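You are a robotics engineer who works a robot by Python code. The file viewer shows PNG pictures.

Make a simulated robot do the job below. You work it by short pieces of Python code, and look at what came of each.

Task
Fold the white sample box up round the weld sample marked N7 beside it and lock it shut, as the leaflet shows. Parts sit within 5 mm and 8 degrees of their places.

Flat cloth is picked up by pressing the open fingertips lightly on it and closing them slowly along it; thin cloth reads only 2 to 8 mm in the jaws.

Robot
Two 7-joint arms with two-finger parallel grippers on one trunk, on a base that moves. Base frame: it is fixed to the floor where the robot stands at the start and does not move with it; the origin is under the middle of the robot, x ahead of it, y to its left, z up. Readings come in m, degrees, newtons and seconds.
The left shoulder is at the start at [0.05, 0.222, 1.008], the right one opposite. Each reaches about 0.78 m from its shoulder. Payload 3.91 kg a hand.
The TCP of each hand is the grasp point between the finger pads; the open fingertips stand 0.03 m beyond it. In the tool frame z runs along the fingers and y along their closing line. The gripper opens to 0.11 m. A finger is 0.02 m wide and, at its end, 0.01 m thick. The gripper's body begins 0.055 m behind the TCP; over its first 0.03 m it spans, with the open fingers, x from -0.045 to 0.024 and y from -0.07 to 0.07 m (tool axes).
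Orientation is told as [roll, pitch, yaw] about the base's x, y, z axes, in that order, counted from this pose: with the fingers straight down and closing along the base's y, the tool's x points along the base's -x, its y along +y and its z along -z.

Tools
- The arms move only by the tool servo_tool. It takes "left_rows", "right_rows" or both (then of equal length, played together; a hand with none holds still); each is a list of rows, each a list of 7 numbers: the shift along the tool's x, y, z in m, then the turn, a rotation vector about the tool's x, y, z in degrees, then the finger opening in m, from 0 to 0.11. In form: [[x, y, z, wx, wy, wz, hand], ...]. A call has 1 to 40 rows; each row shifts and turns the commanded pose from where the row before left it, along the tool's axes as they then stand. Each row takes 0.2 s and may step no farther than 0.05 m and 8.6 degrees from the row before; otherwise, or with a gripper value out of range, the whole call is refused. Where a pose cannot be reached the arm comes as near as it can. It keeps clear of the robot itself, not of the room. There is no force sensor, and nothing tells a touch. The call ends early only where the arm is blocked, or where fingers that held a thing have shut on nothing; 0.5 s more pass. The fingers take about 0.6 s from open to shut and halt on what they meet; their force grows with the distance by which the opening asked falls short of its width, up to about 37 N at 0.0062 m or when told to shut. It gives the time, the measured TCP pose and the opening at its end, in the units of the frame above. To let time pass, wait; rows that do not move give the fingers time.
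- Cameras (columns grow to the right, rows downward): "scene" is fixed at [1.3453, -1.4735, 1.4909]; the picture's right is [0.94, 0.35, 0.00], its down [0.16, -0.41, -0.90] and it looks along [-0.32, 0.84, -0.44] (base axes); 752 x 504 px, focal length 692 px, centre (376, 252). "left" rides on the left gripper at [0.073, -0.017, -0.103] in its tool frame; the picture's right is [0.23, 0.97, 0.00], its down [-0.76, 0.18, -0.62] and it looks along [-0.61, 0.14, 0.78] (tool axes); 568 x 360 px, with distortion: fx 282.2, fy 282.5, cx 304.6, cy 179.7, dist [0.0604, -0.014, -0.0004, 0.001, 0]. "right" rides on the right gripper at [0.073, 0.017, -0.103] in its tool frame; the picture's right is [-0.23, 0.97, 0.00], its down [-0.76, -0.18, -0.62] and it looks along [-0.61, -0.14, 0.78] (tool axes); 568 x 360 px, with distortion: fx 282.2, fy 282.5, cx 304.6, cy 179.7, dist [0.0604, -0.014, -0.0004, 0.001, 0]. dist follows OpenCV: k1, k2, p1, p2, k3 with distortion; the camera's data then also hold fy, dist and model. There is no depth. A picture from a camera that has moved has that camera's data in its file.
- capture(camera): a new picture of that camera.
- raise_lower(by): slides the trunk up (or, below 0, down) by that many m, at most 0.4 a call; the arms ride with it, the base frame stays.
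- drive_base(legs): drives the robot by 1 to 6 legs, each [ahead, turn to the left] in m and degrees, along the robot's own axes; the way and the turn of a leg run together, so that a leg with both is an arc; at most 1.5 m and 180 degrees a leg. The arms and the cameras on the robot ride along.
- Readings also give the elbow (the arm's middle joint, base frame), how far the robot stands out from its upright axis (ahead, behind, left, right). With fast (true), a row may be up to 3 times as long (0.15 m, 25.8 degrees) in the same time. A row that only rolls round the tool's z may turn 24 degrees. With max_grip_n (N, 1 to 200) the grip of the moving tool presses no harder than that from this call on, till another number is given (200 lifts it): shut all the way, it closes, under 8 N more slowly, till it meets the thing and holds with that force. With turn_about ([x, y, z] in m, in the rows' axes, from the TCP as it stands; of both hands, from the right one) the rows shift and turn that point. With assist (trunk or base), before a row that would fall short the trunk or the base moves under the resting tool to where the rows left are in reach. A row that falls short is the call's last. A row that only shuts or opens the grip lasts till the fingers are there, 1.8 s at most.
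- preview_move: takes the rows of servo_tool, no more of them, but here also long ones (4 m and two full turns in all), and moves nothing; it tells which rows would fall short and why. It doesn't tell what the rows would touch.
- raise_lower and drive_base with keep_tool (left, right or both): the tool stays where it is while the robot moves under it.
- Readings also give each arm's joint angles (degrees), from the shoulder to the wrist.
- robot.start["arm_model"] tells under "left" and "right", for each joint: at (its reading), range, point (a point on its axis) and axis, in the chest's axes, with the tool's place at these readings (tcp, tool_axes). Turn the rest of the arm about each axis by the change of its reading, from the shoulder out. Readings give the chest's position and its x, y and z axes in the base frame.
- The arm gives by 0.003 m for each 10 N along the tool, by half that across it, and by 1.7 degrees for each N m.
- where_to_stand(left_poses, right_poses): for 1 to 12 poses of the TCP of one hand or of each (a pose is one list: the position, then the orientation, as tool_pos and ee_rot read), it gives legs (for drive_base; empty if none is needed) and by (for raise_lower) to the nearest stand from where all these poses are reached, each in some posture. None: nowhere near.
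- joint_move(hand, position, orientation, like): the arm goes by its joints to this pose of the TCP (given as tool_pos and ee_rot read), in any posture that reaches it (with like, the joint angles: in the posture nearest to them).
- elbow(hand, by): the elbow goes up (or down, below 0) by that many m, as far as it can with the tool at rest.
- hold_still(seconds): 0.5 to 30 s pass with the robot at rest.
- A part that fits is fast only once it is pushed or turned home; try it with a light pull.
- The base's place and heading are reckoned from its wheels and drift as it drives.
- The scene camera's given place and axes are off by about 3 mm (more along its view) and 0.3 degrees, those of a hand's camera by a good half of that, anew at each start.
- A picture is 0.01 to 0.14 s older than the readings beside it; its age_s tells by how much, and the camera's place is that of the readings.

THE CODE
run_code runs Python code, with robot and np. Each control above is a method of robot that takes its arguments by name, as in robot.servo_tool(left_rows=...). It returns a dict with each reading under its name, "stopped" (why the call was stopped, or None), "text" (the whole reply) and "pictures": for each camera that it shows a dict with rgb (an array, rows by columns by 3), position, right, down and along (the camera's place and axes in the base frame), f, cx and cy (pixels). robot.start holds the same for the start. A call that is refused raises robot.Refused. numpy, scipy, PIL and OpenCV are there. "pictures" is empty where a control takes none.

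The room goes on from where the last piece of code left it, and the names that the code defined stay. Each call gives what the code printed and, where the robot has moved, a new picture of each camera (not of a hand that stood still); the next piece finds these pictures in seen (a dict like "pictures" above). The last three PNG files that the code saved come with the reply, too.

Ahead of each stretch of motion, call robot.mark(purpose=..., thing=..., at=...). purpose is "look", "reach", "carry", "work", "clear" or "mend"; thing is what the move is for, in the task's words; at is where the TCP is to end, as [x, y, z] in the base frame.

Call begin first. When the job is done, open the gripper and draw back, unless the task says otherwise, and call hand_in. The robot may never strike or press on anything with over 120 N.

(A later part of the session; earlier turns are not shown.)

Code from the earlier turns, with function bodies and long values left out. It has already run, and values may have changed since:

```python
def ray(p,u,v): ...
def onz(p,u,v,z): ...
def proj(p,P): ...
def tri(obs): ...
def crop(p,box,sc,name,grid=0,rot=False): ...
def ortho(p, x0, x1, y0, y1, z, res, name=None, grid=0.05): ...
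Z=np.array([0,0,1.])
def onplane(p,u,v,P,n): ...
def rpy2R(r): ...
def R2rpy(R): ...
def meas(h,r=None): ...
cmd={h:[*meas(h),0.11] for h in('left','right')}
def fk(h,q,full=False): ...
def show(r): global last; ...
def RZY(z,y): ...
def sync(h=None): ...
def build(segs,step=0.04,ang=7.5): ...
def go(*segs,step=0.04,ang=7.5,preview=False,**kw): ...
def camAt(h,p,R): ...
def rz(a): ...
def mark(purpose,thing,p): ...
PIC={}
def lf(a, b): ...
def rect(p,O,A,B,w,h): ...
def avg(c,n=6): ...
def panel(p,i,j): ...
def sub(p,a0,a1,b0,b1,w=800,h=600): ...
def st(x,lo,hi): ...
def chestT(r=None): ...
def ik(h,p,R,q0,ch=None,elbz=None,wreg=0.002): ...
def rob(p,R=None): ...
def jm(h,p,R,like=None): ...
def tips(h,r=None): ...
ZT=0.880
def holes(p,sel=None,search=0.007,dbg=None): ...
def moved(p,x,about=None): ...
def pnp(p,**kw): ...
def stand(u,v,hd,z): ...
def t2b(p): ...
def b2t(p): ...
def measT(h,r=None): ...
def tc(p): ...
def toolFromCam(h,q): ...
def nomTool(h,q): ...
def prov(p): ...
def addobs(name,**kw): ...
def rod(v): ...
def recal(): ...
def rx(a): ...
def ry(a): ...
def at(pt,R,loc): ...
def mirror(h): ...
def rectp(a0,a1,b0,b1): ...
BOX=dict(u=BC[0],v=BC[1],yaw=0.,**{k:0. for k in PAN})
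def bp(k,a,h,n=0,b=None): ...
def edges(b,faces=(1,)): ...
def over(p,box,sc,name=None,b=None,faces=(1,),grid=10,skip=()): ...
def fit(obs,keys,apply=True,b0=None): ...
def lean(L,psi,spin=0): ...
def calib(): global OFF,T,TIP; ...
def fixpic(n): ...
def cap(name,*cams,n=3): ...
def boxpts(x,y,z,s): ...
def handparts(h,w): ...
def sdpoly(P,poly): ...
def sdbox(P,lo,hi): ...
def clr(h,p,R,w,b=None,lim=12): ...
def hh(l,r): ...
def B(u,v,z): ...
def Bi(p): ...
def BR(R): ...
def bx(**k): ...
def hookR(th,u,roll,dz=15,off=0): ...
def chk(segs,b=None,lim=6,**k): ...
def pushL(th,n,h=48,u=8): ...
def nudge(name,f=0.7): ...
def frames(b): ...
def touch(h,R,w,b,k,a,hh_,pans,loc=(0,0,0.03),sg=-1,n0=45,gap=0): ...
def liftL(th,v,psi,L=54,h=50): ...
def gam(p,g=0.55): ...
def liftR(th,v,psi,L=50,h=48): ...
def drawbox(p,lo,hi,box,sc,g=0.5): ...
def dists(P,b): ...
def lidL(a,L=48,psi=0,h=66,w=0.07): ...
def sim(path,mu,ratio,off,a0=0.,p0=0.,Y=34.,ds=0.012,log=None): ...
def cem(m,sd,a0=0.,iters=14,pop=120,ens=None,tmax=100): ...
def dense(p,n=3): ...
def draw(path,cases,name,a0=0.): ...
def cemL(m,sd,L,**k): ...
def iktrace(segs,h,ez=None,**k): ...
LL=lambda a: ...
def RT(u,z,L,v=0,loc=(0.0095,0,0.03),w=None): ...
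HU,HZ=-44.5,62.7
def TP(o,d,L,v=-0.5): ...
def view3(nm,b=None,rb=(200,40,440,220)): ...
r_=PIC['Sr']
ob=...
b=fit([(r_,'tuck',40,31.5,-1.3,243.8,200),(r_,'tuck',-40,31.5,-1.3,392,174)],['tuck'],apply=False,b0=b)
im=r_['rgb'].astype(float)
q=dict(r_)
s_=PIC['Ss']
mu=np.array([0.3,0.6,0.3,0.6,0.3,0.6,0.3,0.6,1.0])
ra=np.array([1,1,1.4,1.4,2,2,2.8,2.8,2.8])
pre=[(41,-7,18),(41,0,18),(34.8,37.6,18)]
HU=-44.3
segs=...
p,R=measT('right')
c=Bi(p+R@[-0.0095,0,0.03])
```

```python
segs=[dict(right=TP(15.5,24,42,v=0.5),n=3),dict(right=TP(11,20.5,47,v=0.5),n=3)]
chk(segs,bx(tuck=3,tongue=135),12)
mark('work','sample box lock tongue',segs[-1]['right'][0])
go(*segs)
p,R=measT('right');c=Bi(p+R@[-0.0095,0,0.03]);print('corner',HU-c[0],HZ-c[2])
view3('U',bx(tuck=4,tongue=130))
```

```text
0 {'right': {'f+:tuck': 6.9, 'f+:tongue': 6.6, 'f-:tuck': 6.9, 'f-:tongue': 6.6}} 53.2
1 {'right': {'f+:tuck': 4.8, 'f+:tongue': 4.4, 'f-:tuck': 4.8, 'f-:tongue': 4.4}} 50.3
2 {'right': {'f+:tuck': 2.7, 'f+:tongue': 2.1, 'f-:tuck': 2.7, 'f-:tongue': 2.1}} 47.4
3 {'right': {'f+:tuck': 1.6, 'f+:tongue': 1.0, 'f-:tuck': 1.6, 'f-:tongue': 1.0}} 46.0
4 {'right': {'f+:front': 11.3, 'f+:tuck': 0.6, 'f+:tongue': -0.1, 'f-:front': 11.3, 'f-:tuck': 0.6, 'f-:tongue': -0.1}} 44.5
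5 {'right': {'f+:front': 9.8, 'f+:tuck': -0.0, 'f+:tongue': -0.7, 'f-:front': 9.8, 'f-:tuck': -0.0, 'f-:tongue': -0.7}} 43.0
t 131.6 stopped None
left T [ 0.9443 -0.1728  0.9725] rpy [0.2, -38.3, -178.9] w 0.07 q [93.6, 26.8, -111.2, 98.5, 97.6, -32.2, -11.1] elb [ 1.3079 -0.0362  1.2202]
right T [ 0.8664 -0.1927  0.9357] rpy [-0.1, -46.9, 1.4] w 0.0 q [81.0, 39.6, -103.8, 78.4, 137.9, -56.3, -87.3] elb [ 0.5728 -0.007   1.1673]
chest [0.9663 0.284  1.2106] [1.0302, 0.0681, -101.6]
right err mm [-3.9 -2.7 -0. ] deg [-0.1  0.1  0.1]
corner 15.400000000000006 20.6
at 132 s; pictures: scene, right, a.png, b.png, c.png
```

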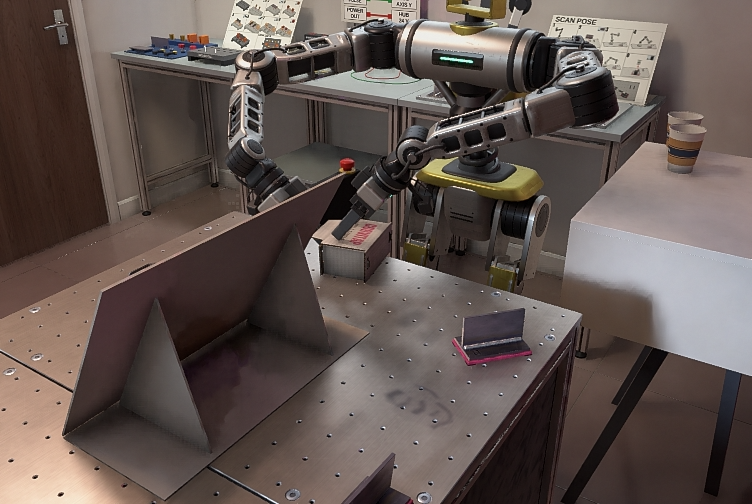

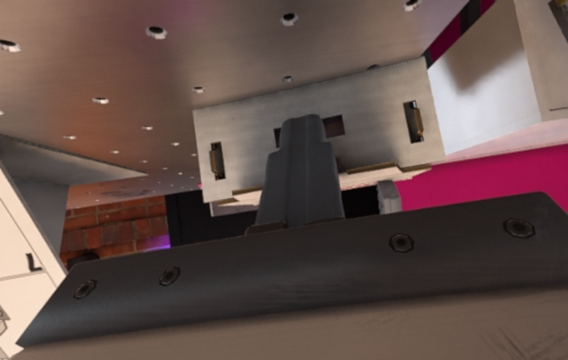

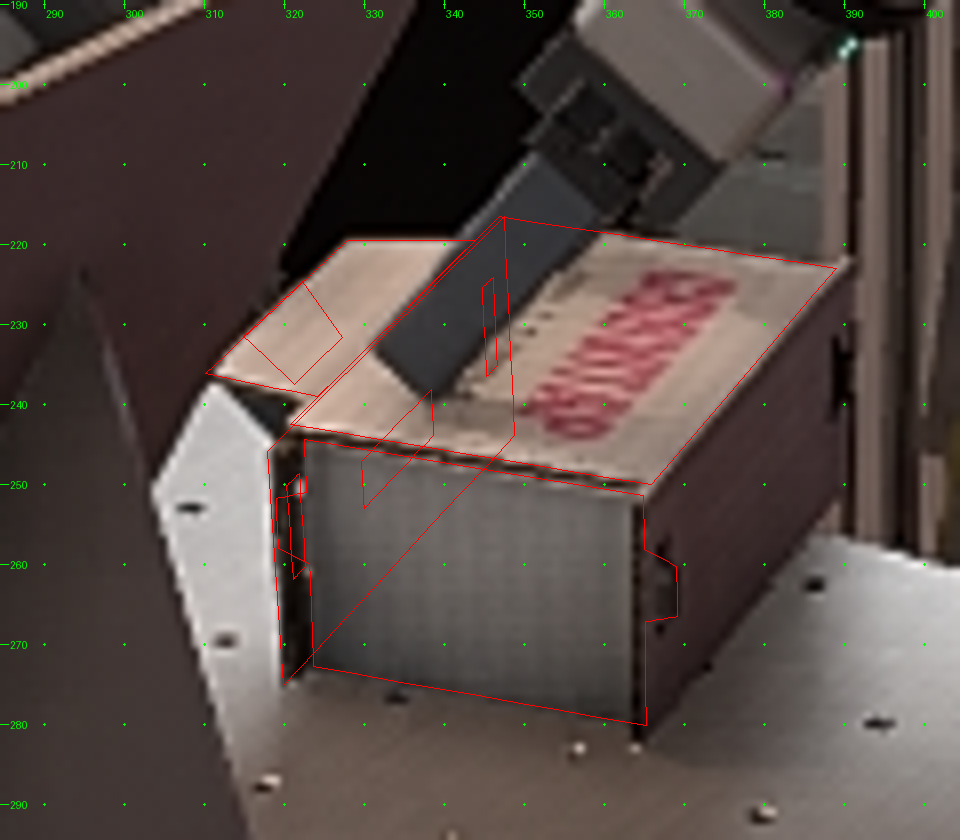

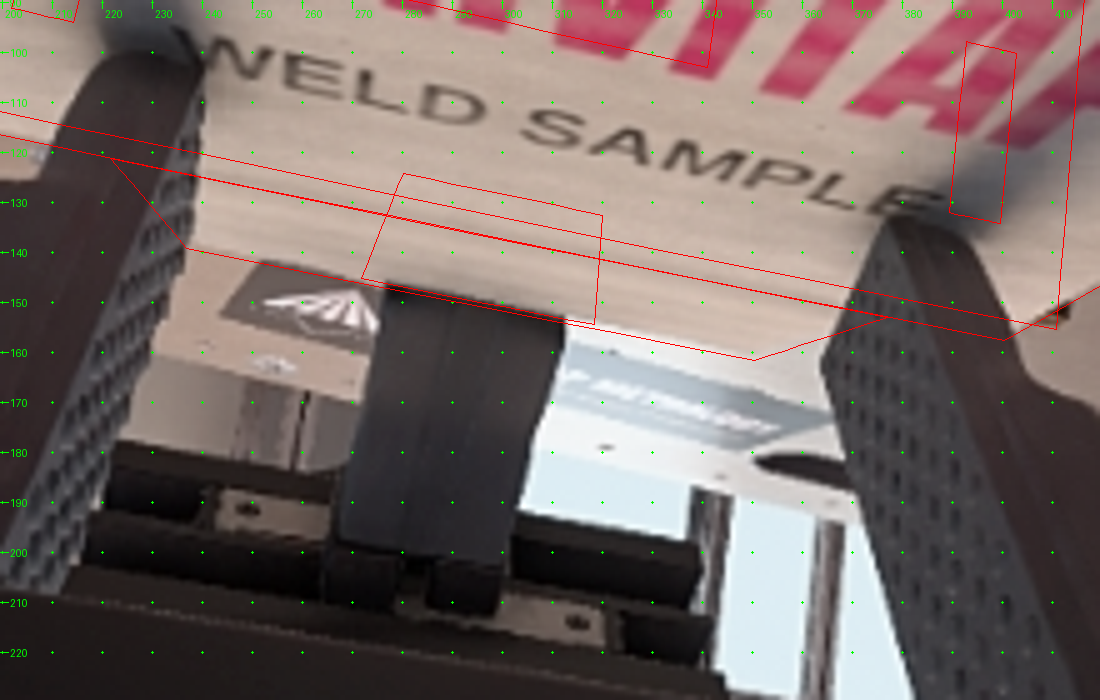

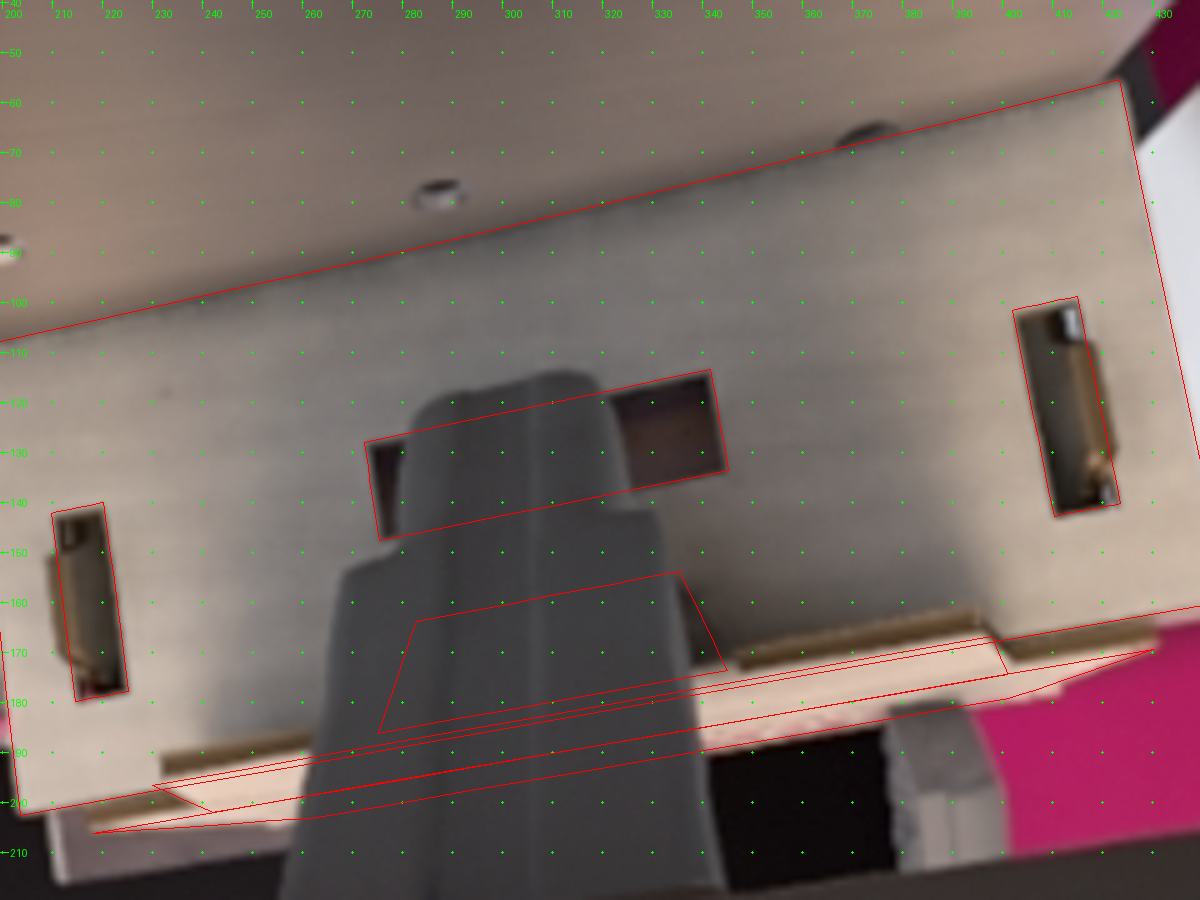

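```python
def TW(o,d,L,w=0.048,v=0.5):
    p,R,_=TP(o,d,L,v);return (p,R,w)
segs=[dict(right=TW(22,22,44,0.0),n=1),dict(right=TW(36,14,39,0.02),n=2),dict(right=TW(40,-4,33,0.048),n=2),dict(right=TW(33,-12,30,0.048),n=1)]
mark('reach','sample box tuck flap',segs[-1]['right'][0])
go(*segs)
p,R=measT('right');c=Bi(p+R@[-0.0095,0,0.03]);print('corner',HU-c[0],HZ-c[2])
view3('V',bx(tuck=4,tongue=95),rb=(200,20,440,200))
```

```text
t 133.1 stopped None
left T [ 0.9443 -0.1728  0.9725] rpy [0.1, -38.5, -179.1] w 0.07 q [93.5, 26.7, -111.2, 98.4, 97.6, -32.1, -11.1] elb [ 1.3096 -0.0373  1.2169]
right T [ 0.853  -0.1961  0.9759] rpy [-0.1, -30.1, 1.1] w 0.0477 q [95.9, 38.3, -112.2, 86.0, 125.9, -57.9, -69.8] elb [ 0.5762 -0.0118  1.2289]
chest [0.9671 0.2847 1.2106] [1.0303, 0.0681, -101.6]
right err mm [-1.  -2.2 -0. ] deg [-0.1 -0.1 -0.2]
corner 34.400000000000006 -12.0
at 133 s; pictures: scene, right, a.png, b.png, c.png
```

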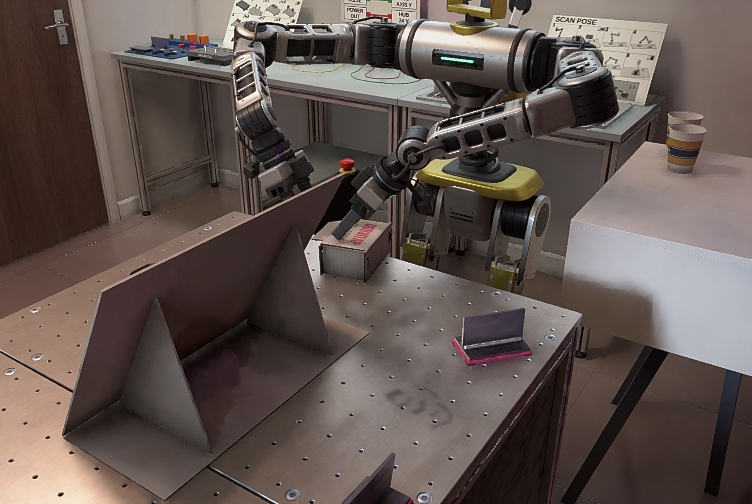

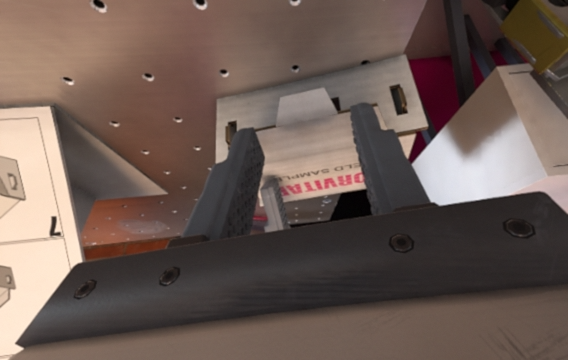

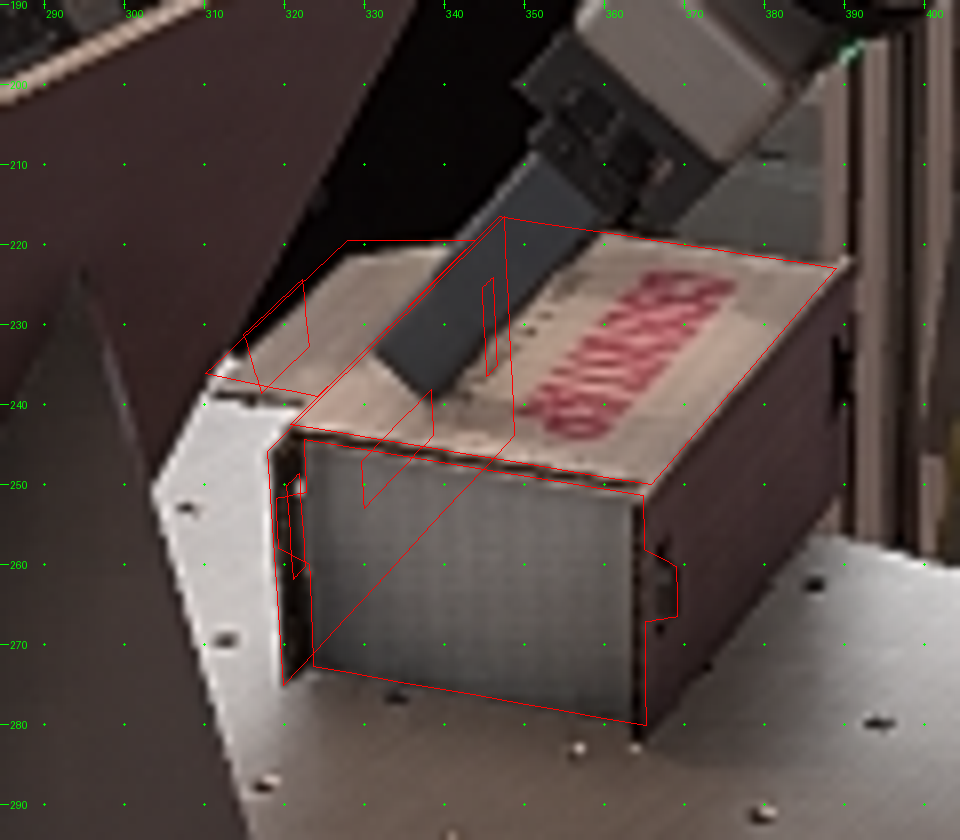

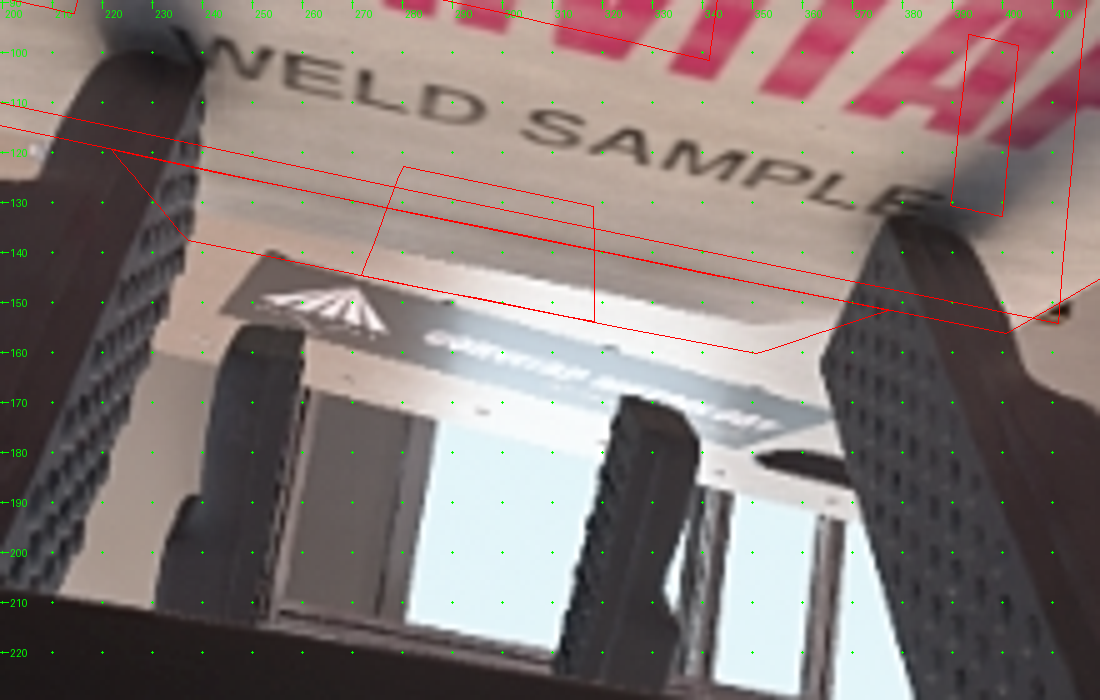

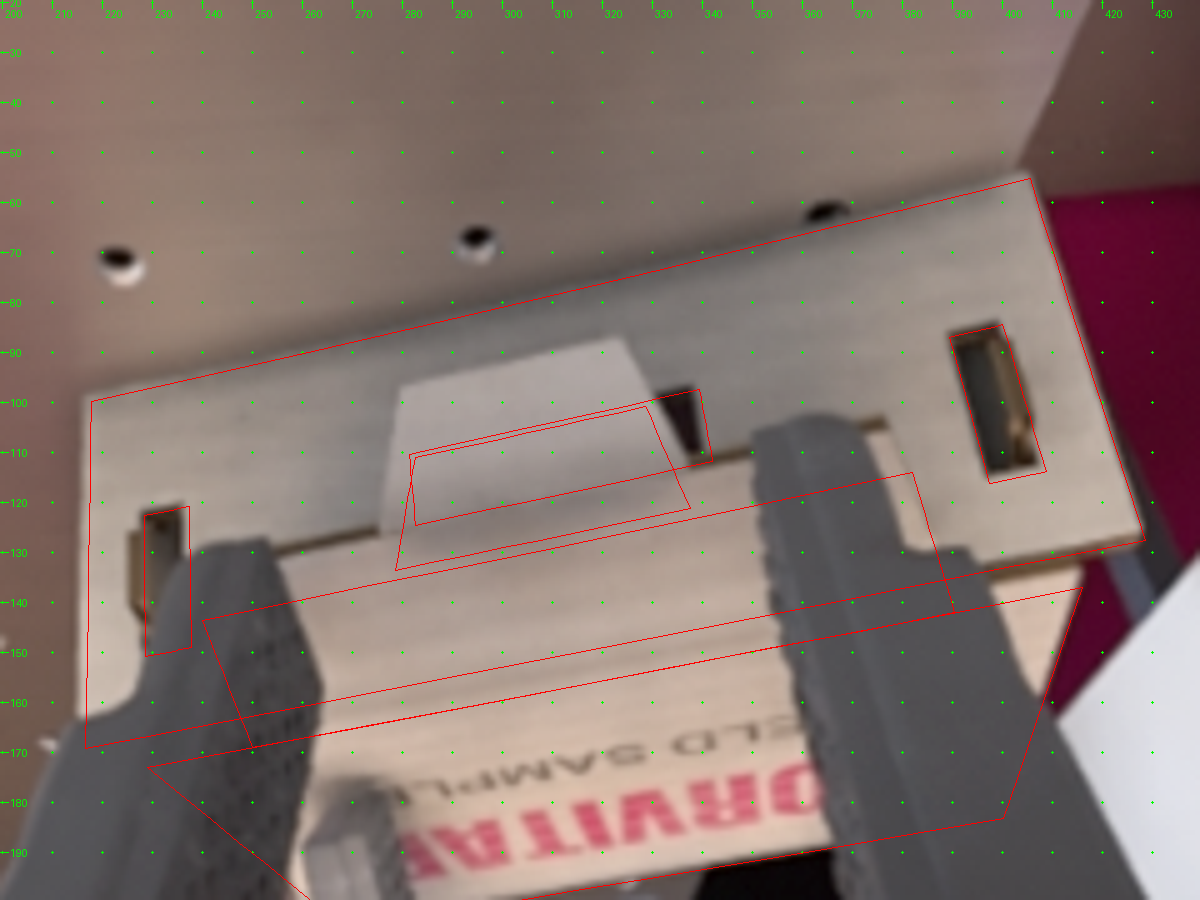

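```python
r_=PIC['Vr']
ob=[(r_,'front',55.2,23.3,-1.3,389,86),(r_,'front',55.2,47.3,-1.3,396.8,115),(r_,'front',-55.2,23.3,-1.3,236.3,120),(r_,'front',21.2,22.5,-1.3,338.3,96.7),(r_,'front',71,60,-1.3,427.7,126.3)]
b=fit(ob,['u','v','z'],apply=False)
b=fit([(r_,'tuck',-40,31.5,-1.3,377.3,105.3),(r_,'tuck',17.3,31.5,-1.3,275.5,127),(r_,'tuck',-17.3,31.5,-1.3,337.5,113.3)],['tuck'],apply=False,b0=b)
for f in (70,80,85,90,95,100,110):
    bb={**b,'tongue':f};A=proj(r_,bp('tongue',13,16.5,-1.3,bb))[0];C=proj(r_,bp('tongue',-13,16.5,-1.3,bb))[0];print(f,A.round(1),C.round(1),np.linalg.norm(A-C).round(1),'radius',round(np.linalg.norm(bp('tongue',0,16.5,-1.3,bb)-bp('lid',0,88,0,bb))*1000,1))
print(np.hypot(324-279.7,96.7-87))
print(Bi(bp('front',0,22.5,-1.3)),Bi(bp('front',0,34.8,-1.3)),Bi(bp('lid',0,88,0)))
r0=PIC['Rr'];print(Bi(onz(r0,285,116,ZT+0.064)),Bi(onz(r0,326,107,ZT+0.064)),Bi(onz(r0,370.3,115.3,ZT+0.064)),Bi(onz(r0,403.5,135.5,ZT+0.064)))
crop(gam(r_,0.9),(260,70,390,140),9,'/tmp/a.png',grid=10)
```

```text
{'u': 0.9513, 'v': -0.1719, 'z': -0.0004} res [-0.4 -0.1 -0.1  0.2  0.  -0.1  0.3 -0.3  0.2  0.2]
{'tuck': 14.6} res [-0.3 -0.1  1.8 -0.4 -1.5  0.8]
70 [280.8  98.6] [323.9  88.7] 44.2 radius 40.7
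80 [282.1 101.2] [324.5  91.5] 43.6 radius 38.5
85 [282.7 102.7] [324.9  93.1] 43.2 radius 37.3
90 [283.3 104.3] [325.2  94.9] 42.9 radius 36.1
95 [284.  106.1] [325.6  96.8] 42.6 radius 34.9
100 [284.6 108. ] [326.   98.7] 42.4 radius 33.6
110 [285.9 112. ] [326.8 102.9] 41.9 radius 30.9
45.34953141985043
[-45.    0.   22.8] [-45.3   0.   35.1] [-43.8  -0.   62.7]
[-92.3 -12.7  64. ] [-92.5  13.1  64. ] [-76.   39.5  64. ] [-45.5  63.   64. ]
at 133 s; pictures: a.png
```

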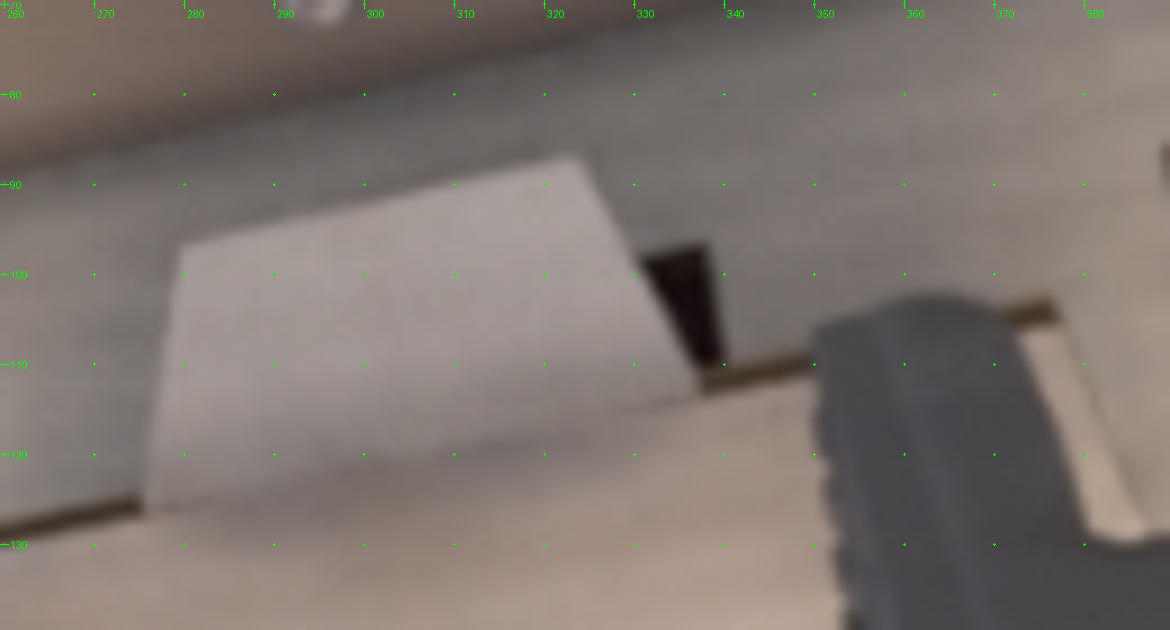

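```python
cap('V2','scene',n=8);s_=PIC['V2s']
for f in (60,75,90):
    bb=bx(tuck=13.5,tongue=f);print(f,proj(s_,bp('tongue',13,16.5,-1.3,bb)).round(1),proj(s_,bp('tuck',40,31.5,1.3,bb)).round(1))
crop(s_,(302,226,330,250),34,'/tmp/a.png',grid=5)
for e in (0,1.3):
  for f in (60,70,80,90):
    bb={**b,'tongue':f,'e_tongue':e};A=proj(r_,bp('tongue',13,16.5,-1.3,bb))[0];C=proj(r_,bp('tongue',-13,16.5,-1.3,bb))[0];print(e,f,A.round(1),C.round(1),np.linalg.norm(A-C).round(1),'radius',round(np.linalg.norm(bp('tongue',0,16.5,-1.3,bb)-bp('lid',0,88,0,bb))*1000,1))
for e in (-1.3,):
  for f in (60,70,80,90):
    bb={**b,'tongue':f,'e_tongue':e};A=proj(r_,bp('tongue',13,16.5,-1.3,bb))[0];C=proj(r_,bp('tongue',-13,16.5,-1.3,bb))[0];print(e,f,A.round(1),C.round(1),np.linalg.norm(A-C).round(1),'radius',round(np.linalg.norm(bp('tongue',0,16.5,-1.3,bb)-bp('lid',0,88,0,bb))*1000,1))
im=PIC['Ur']['rgb'].astype(float);q=dict(PIC['Ur']);q['rgb']=np.clip((im-40)*3,0,255).astype(np.uint8)
crop(q,(315,130,375,185),16,'/tmp/b.png',grid=10)
```

```text
60 [[314.5 240. ]] [[311.2 239.8]]
75 [[316.5 240.7]] [[311.2 239.8]]
90 [[318.5 240.9]] [[311.2 239.8]]
0 60 [279.5  95.7] [323.3  85.6] 44.9 radius 42.9
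0 70 [280.7  97.6] [323.8  87.7] 44.2 radius 41.1
0 80 [282.  100.1] [324.4  90.5] 43.4 radius 38.9
0 90 [283.3 103.3] [325.1  93.9] 42.8 radius 36.5
1.3 60 [279.7  98.3] [323.7  88.2] 45.1 radius 41.9
1.3 70 [280.9 100.3] [324.2  90.5] 44.4 radius 40.0
1.3 80 [282.1 103. ] [324.8  93.3] 43.7 radius 37.8
1.3 90 [283.4 106.1] [325.5  96.7] 43.2 radius 35.5
-1.3 60 [279.2  93.1] [322.8  82.9] 44.8 radius 44.0
-1.3 70 [280.5  94.8] [323.3  84.9] 43.9 radius 42.2
-1.3 80 [281.9  97.4] [323.9  87.7] 43.2 radius 40.1
-1.3 90 [283.3 100.6] [324.6  91.1] 42.4 radius 37.8
at 133 s; pictures: a.png, b.png
```

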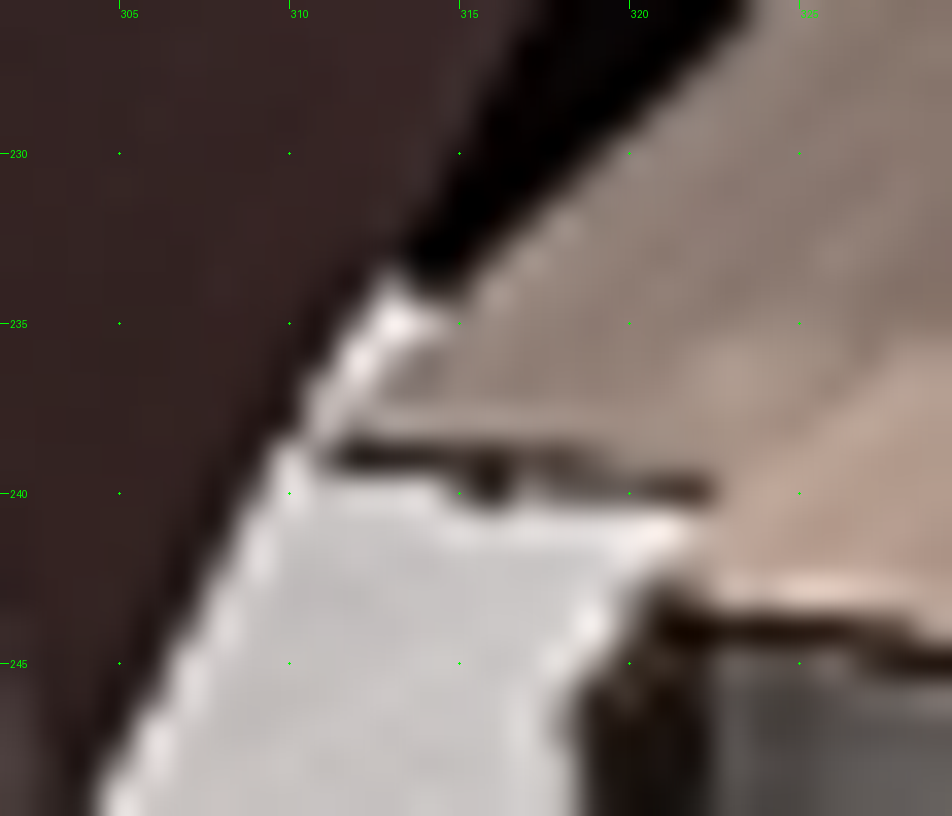

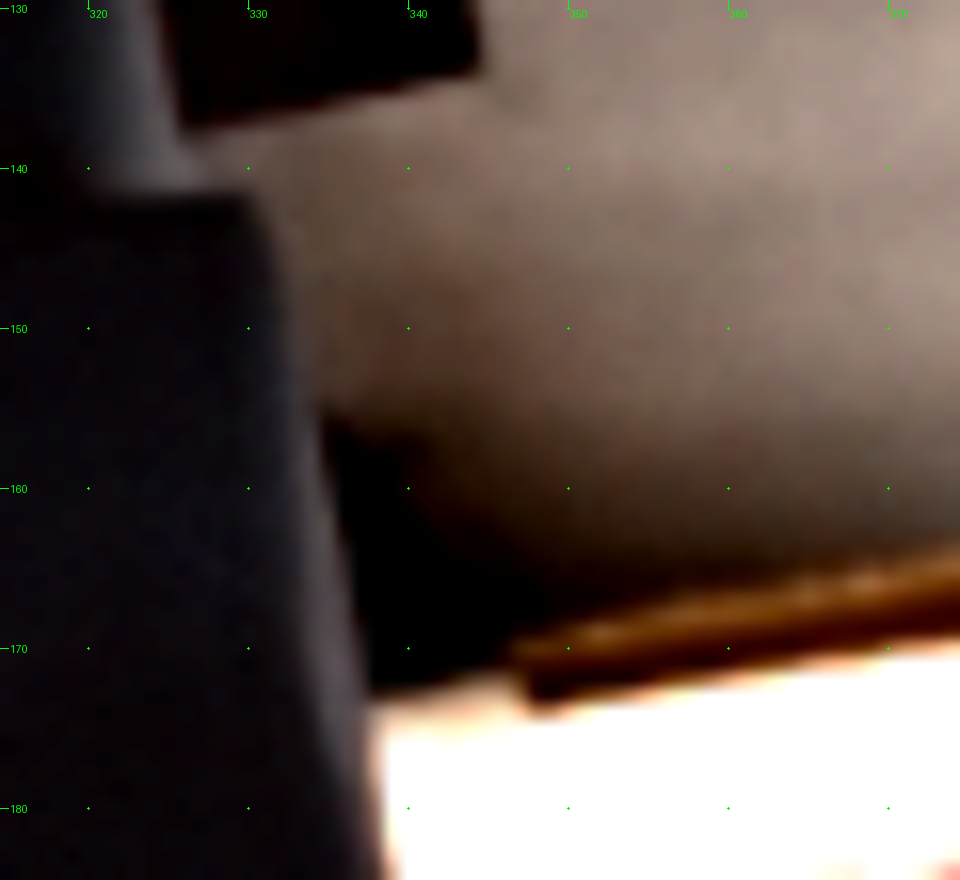

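```python
segs=[dict(right=TW(39,0,30,0.0),n=1),dict(right=TW(39,16,30,0.0),n=2),dict(right=TW(36,27,30,0.0),n=1),dict(right=TW(30,32,31,0.0),n=1),
      dict(right=TW(22,30,36,0.0),n=2),dict(right=TW(14.5,23.5,45,0.0),n=3),dict(right=TW(10,13,56,0.0),n=4)]
chk(segs[-1:],bx(tuck=-4,tongue=150),25)
iktrace(segs,'right')
go(*segs,preview=True)
```

```text
0 {'right': {'f+:tuck': -0.3, 'f+:tongue': -0.5, 'f-:tuck': -0.3, 'f-:tongue': -0.5}} 46.6
1 {'right': {'f+:front': 19.1, 'f+:lid': 21.3, 'f+:tuck': -1.0, 'f+:tongue': -1.2, 'f-:front': 19.1, 'f-:lid': 21.3, 'f-:tuck': -1.0, 'f-:tongue': -1.2}} 42.6
2 {'right': {'f+:front': 13.6, 'f+:lid': 16.7, 'f+:tuck': -1.2, 'f+:tongue': -1.3, 'f-:front': 13.6, 'f-:lid': 16.7, 'f-:tuck': -1.2, 'f-:tongue': -1.3}} 39.9
3 {'right': {'f+:front': 8.5, 'f+:lid': 15.7, 'f+:tuck': 0.4, 'f+:tongue': 0.2, 'f-:front': 8.5, 'f-:lid': 15.7, 'f-:tuck': 0.4, 'f-:tongue': 0.2}} 39.0
right [-106.5    0.5   83.9] [  94.3   38.7 -112.4   85.4  125.4  -57.4  -71.3] 0.0 [ 0.575 -0.012  1.222]
right [-106.5    0.5   75.9] [  93.3   38.4 -112.6   84.9  125.2  -56.7  -71.8] 0.0 [ 0.577 -0.013  1.218]
right [-106.5    0.5   67.9] [  92.4   38.2 -112.8   84.4  125.   -56.1  -72.4] 0.0 [ 0.578 -0.014  1.214]
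right [-103.5    0.5   56.9] [  91.1   37.4 -113.    83.8  124.6  -54.9  -72.7] 0.0 [ 0.581 -0.016  1.209]
right [-97.9   0.5  51.5] [  90.    37.  -112.7   83.4  125.2  -54.   -73.3] 0.0 [ 0.583 -0.017  1.204]
right [-94.8   0.5  51.5] [  88.4   37.5 -111.1   82.8  126.9  -54.1  -75.3] 0.0 [ 0.581 -0.015  1.198]
right [-91.6   0.5  51.4] [  86.8   37.9 -109.5   82.2  128.6  -54.2  -77.3] 0.0 [ 0.579 -0.014  1.191]
right [-90.    0.5  52.2] [  85.    38.6 -107.7   81.3  130.9  -54.6  -80. ] 0.0 [ 0.576 -0.011  1.184]
right [-88.4   0.5  52.9] [  83.1   39.1 -105.9   80.3  133.3  -55.2  -82.7] 0.0 [ 0.574 -0.009  1.177]
right [-86.7   0.5  53.7] [  81.2   39.5 -104.1   79.3  135.6  -55.8  -85.4] 0.0 [ 0.573 -0.007  1.17 ]
right [-86.2   0.5  54.9] [  79.6   39.8 -102.4   78.3  137.9  -56.7  -87.8] 0.0 [ 0.571 -0.004  1.164]
right [-85.6   0.5  56.1] [  77.9   40.1 -100.8   77.2  140.1  -57.6  -90.2] 0.0 [ 0.57  -0.002  1.157]
right [-85.    0.5  57.4] [ 76.2  40.2 -99.2  76.1 142.3 -58.6 -92.5] 0.0 [ 0.57  -0.001  1.151]
right [-84.5   0.5  58.6] [ 74.6  40.3 -97.6  74.9 144.4 -59.7 -94.7] 0.0 [0.57  0.001 1.145]
14 every row is in reach
at 133 s; pictures: scene
```

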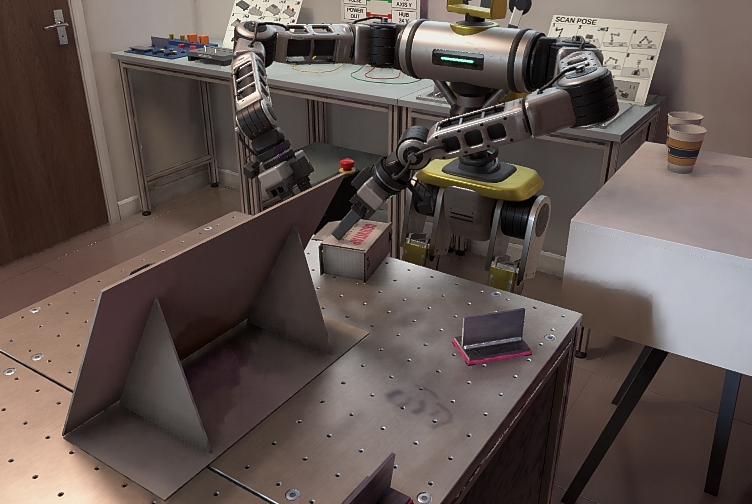

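```python
segs[0]['n']=2
mark('work','sample box lock tongue',segs[-1]['right'][0])
go(*segs)
p,R=measT('right');c=Bi(p+R@[-0.0095,0,0.03]);print('corner',HU-c[0],HZ-c[2])
view3('W',bx(tuck=-4,tongue=150),rb=(200,20,440,200))
```

```text
t 136.4 stopped None
left T [ 0.9442 -0.1728  0.9725] rpy [0.1, -38.4, -179.0] w 0.07 q [93.5, 26.7, -111.3, 98.4, 97.5, -32.0, -11.1] elb [ 1.3074 -0.0382  1.2216]
right T [ 0.8663 -0.1923  0.9394] rpy [-0.2, -55.9, 1.1] w 0.0 q [74.5, 40.3, -97.1, 74.5, 144.0, -60.1, -94.4] elb [0.5661 0.0021 1.1426]
chest [0.967  0.2838 1.2105] [1.0303, 0.0681, -101.6]
right err mm [-3.2 -2.1  0.8] deg [-0.2  0.1 -0.3]
corner 13.600000000000001 12.300000000000004
at 136 s; pictures: scene, right, a.png, b.png, c.png
```

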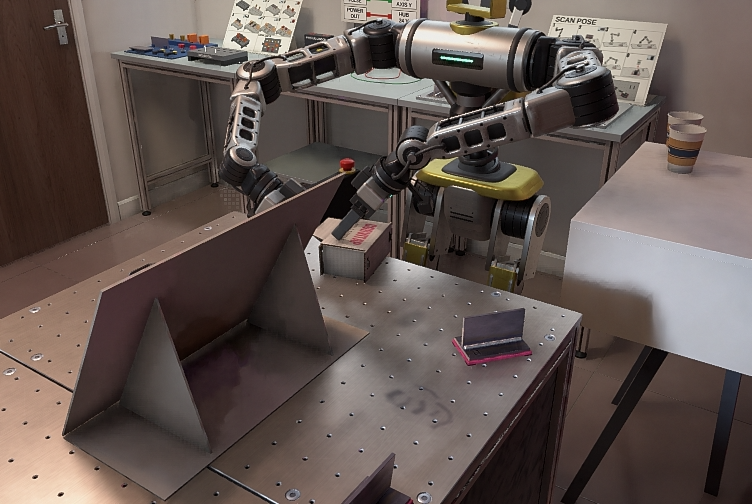

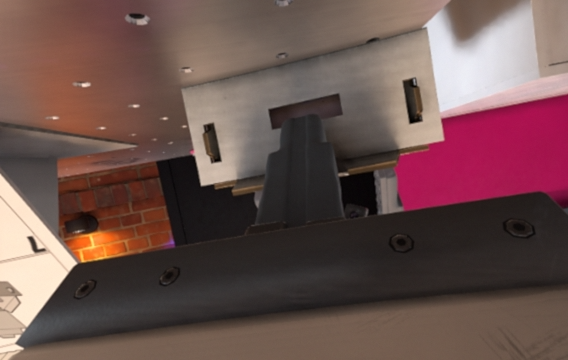

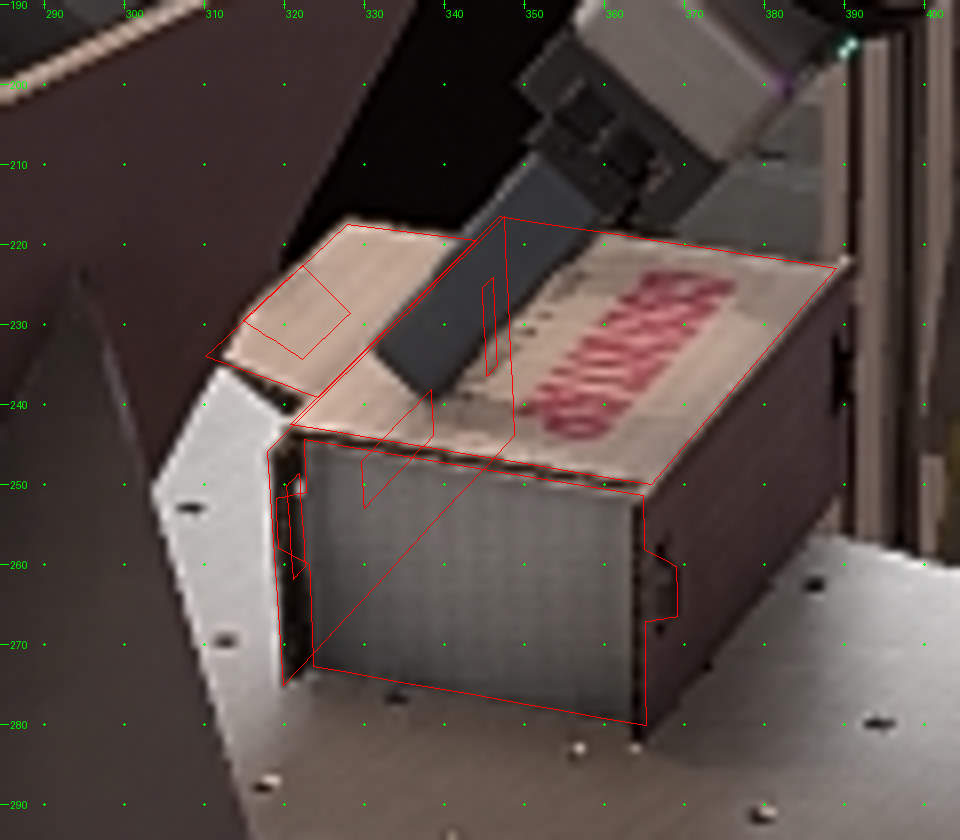

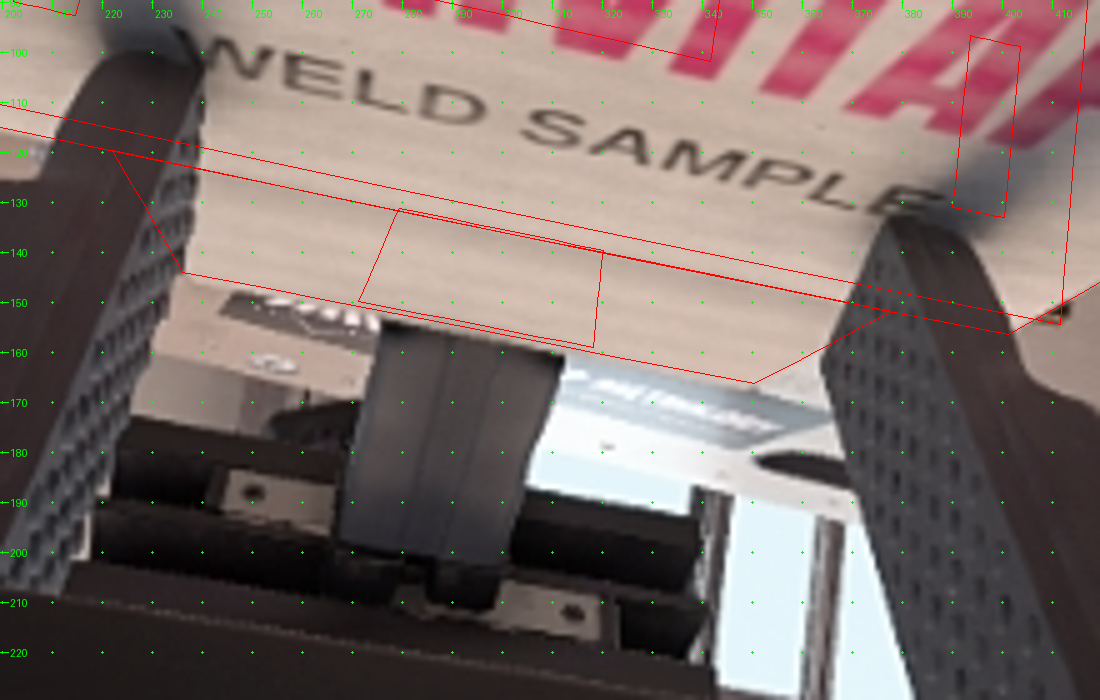

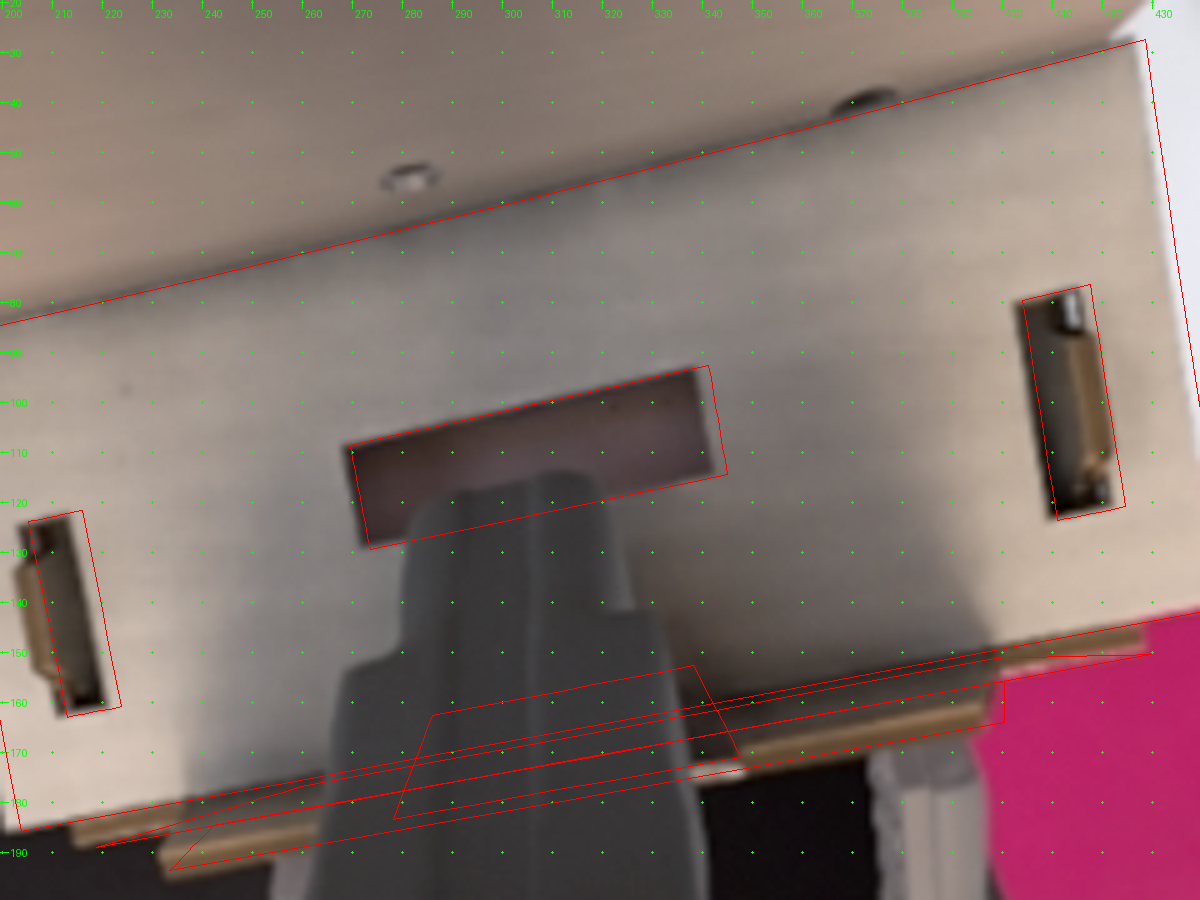

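```python
robot.hold_still(seconds=2.5)
segs=[dict(right=TW(17,21,47,0.0),n=2),dict(right=TW(28,24,40,0.0),n=2),dict(right=TW(38,15,34,0.02),n=2),dict(right=TW(40,-4,31,0.048),n=2),dict(right=TW(33,-12,30,0.048),n=1)]
mark('reach','sample box tuck flap',segs[-1]['right'][0])
go(*segs)
p,R=measT('right');c=Bi(p+R@[-0.0095,0,0.03]);print('corner',HU-c[0],HZ-c[2])
view3('X',bx(tuck=14,tongue=80),rb=(200,20,440,200))
cap('X2','scene',n=8);crop(PIC['X2s'],(302,226,330,250),34,'/tmp/a.png',grid=5)
```

```text
t 141.1 stopped None
left T [ 0.9442 -0.1728  0.9725] rpy [0.1, -38.5, -179.0] w 0.07 q [95.1, 26.3, -112.9, 98.5, 99.1, -30.9, -11.4] elb [ 1.3065 -0.0363  1.2256]
right T [ 0.8528 -0.1956  0.9774] rpy [0.0, -29.9, 1.3] w 0.0482 q [95.3, 38.6, -110.7, 86.0, 124.8, -59.2, -69.2] elb [ 0.5767 -0.0131  1.2247]
chest [0.9659 0.2835 1.2078] [1.0303, 0.0681, -101.6]
right err mm [-1.1 -1.7  1.5] deg [-0.1  0.1  0.1]
corner 34.5 -13.399999999999991
at 141 s; pictures: scene, right, b.png, c.png, a.png
```

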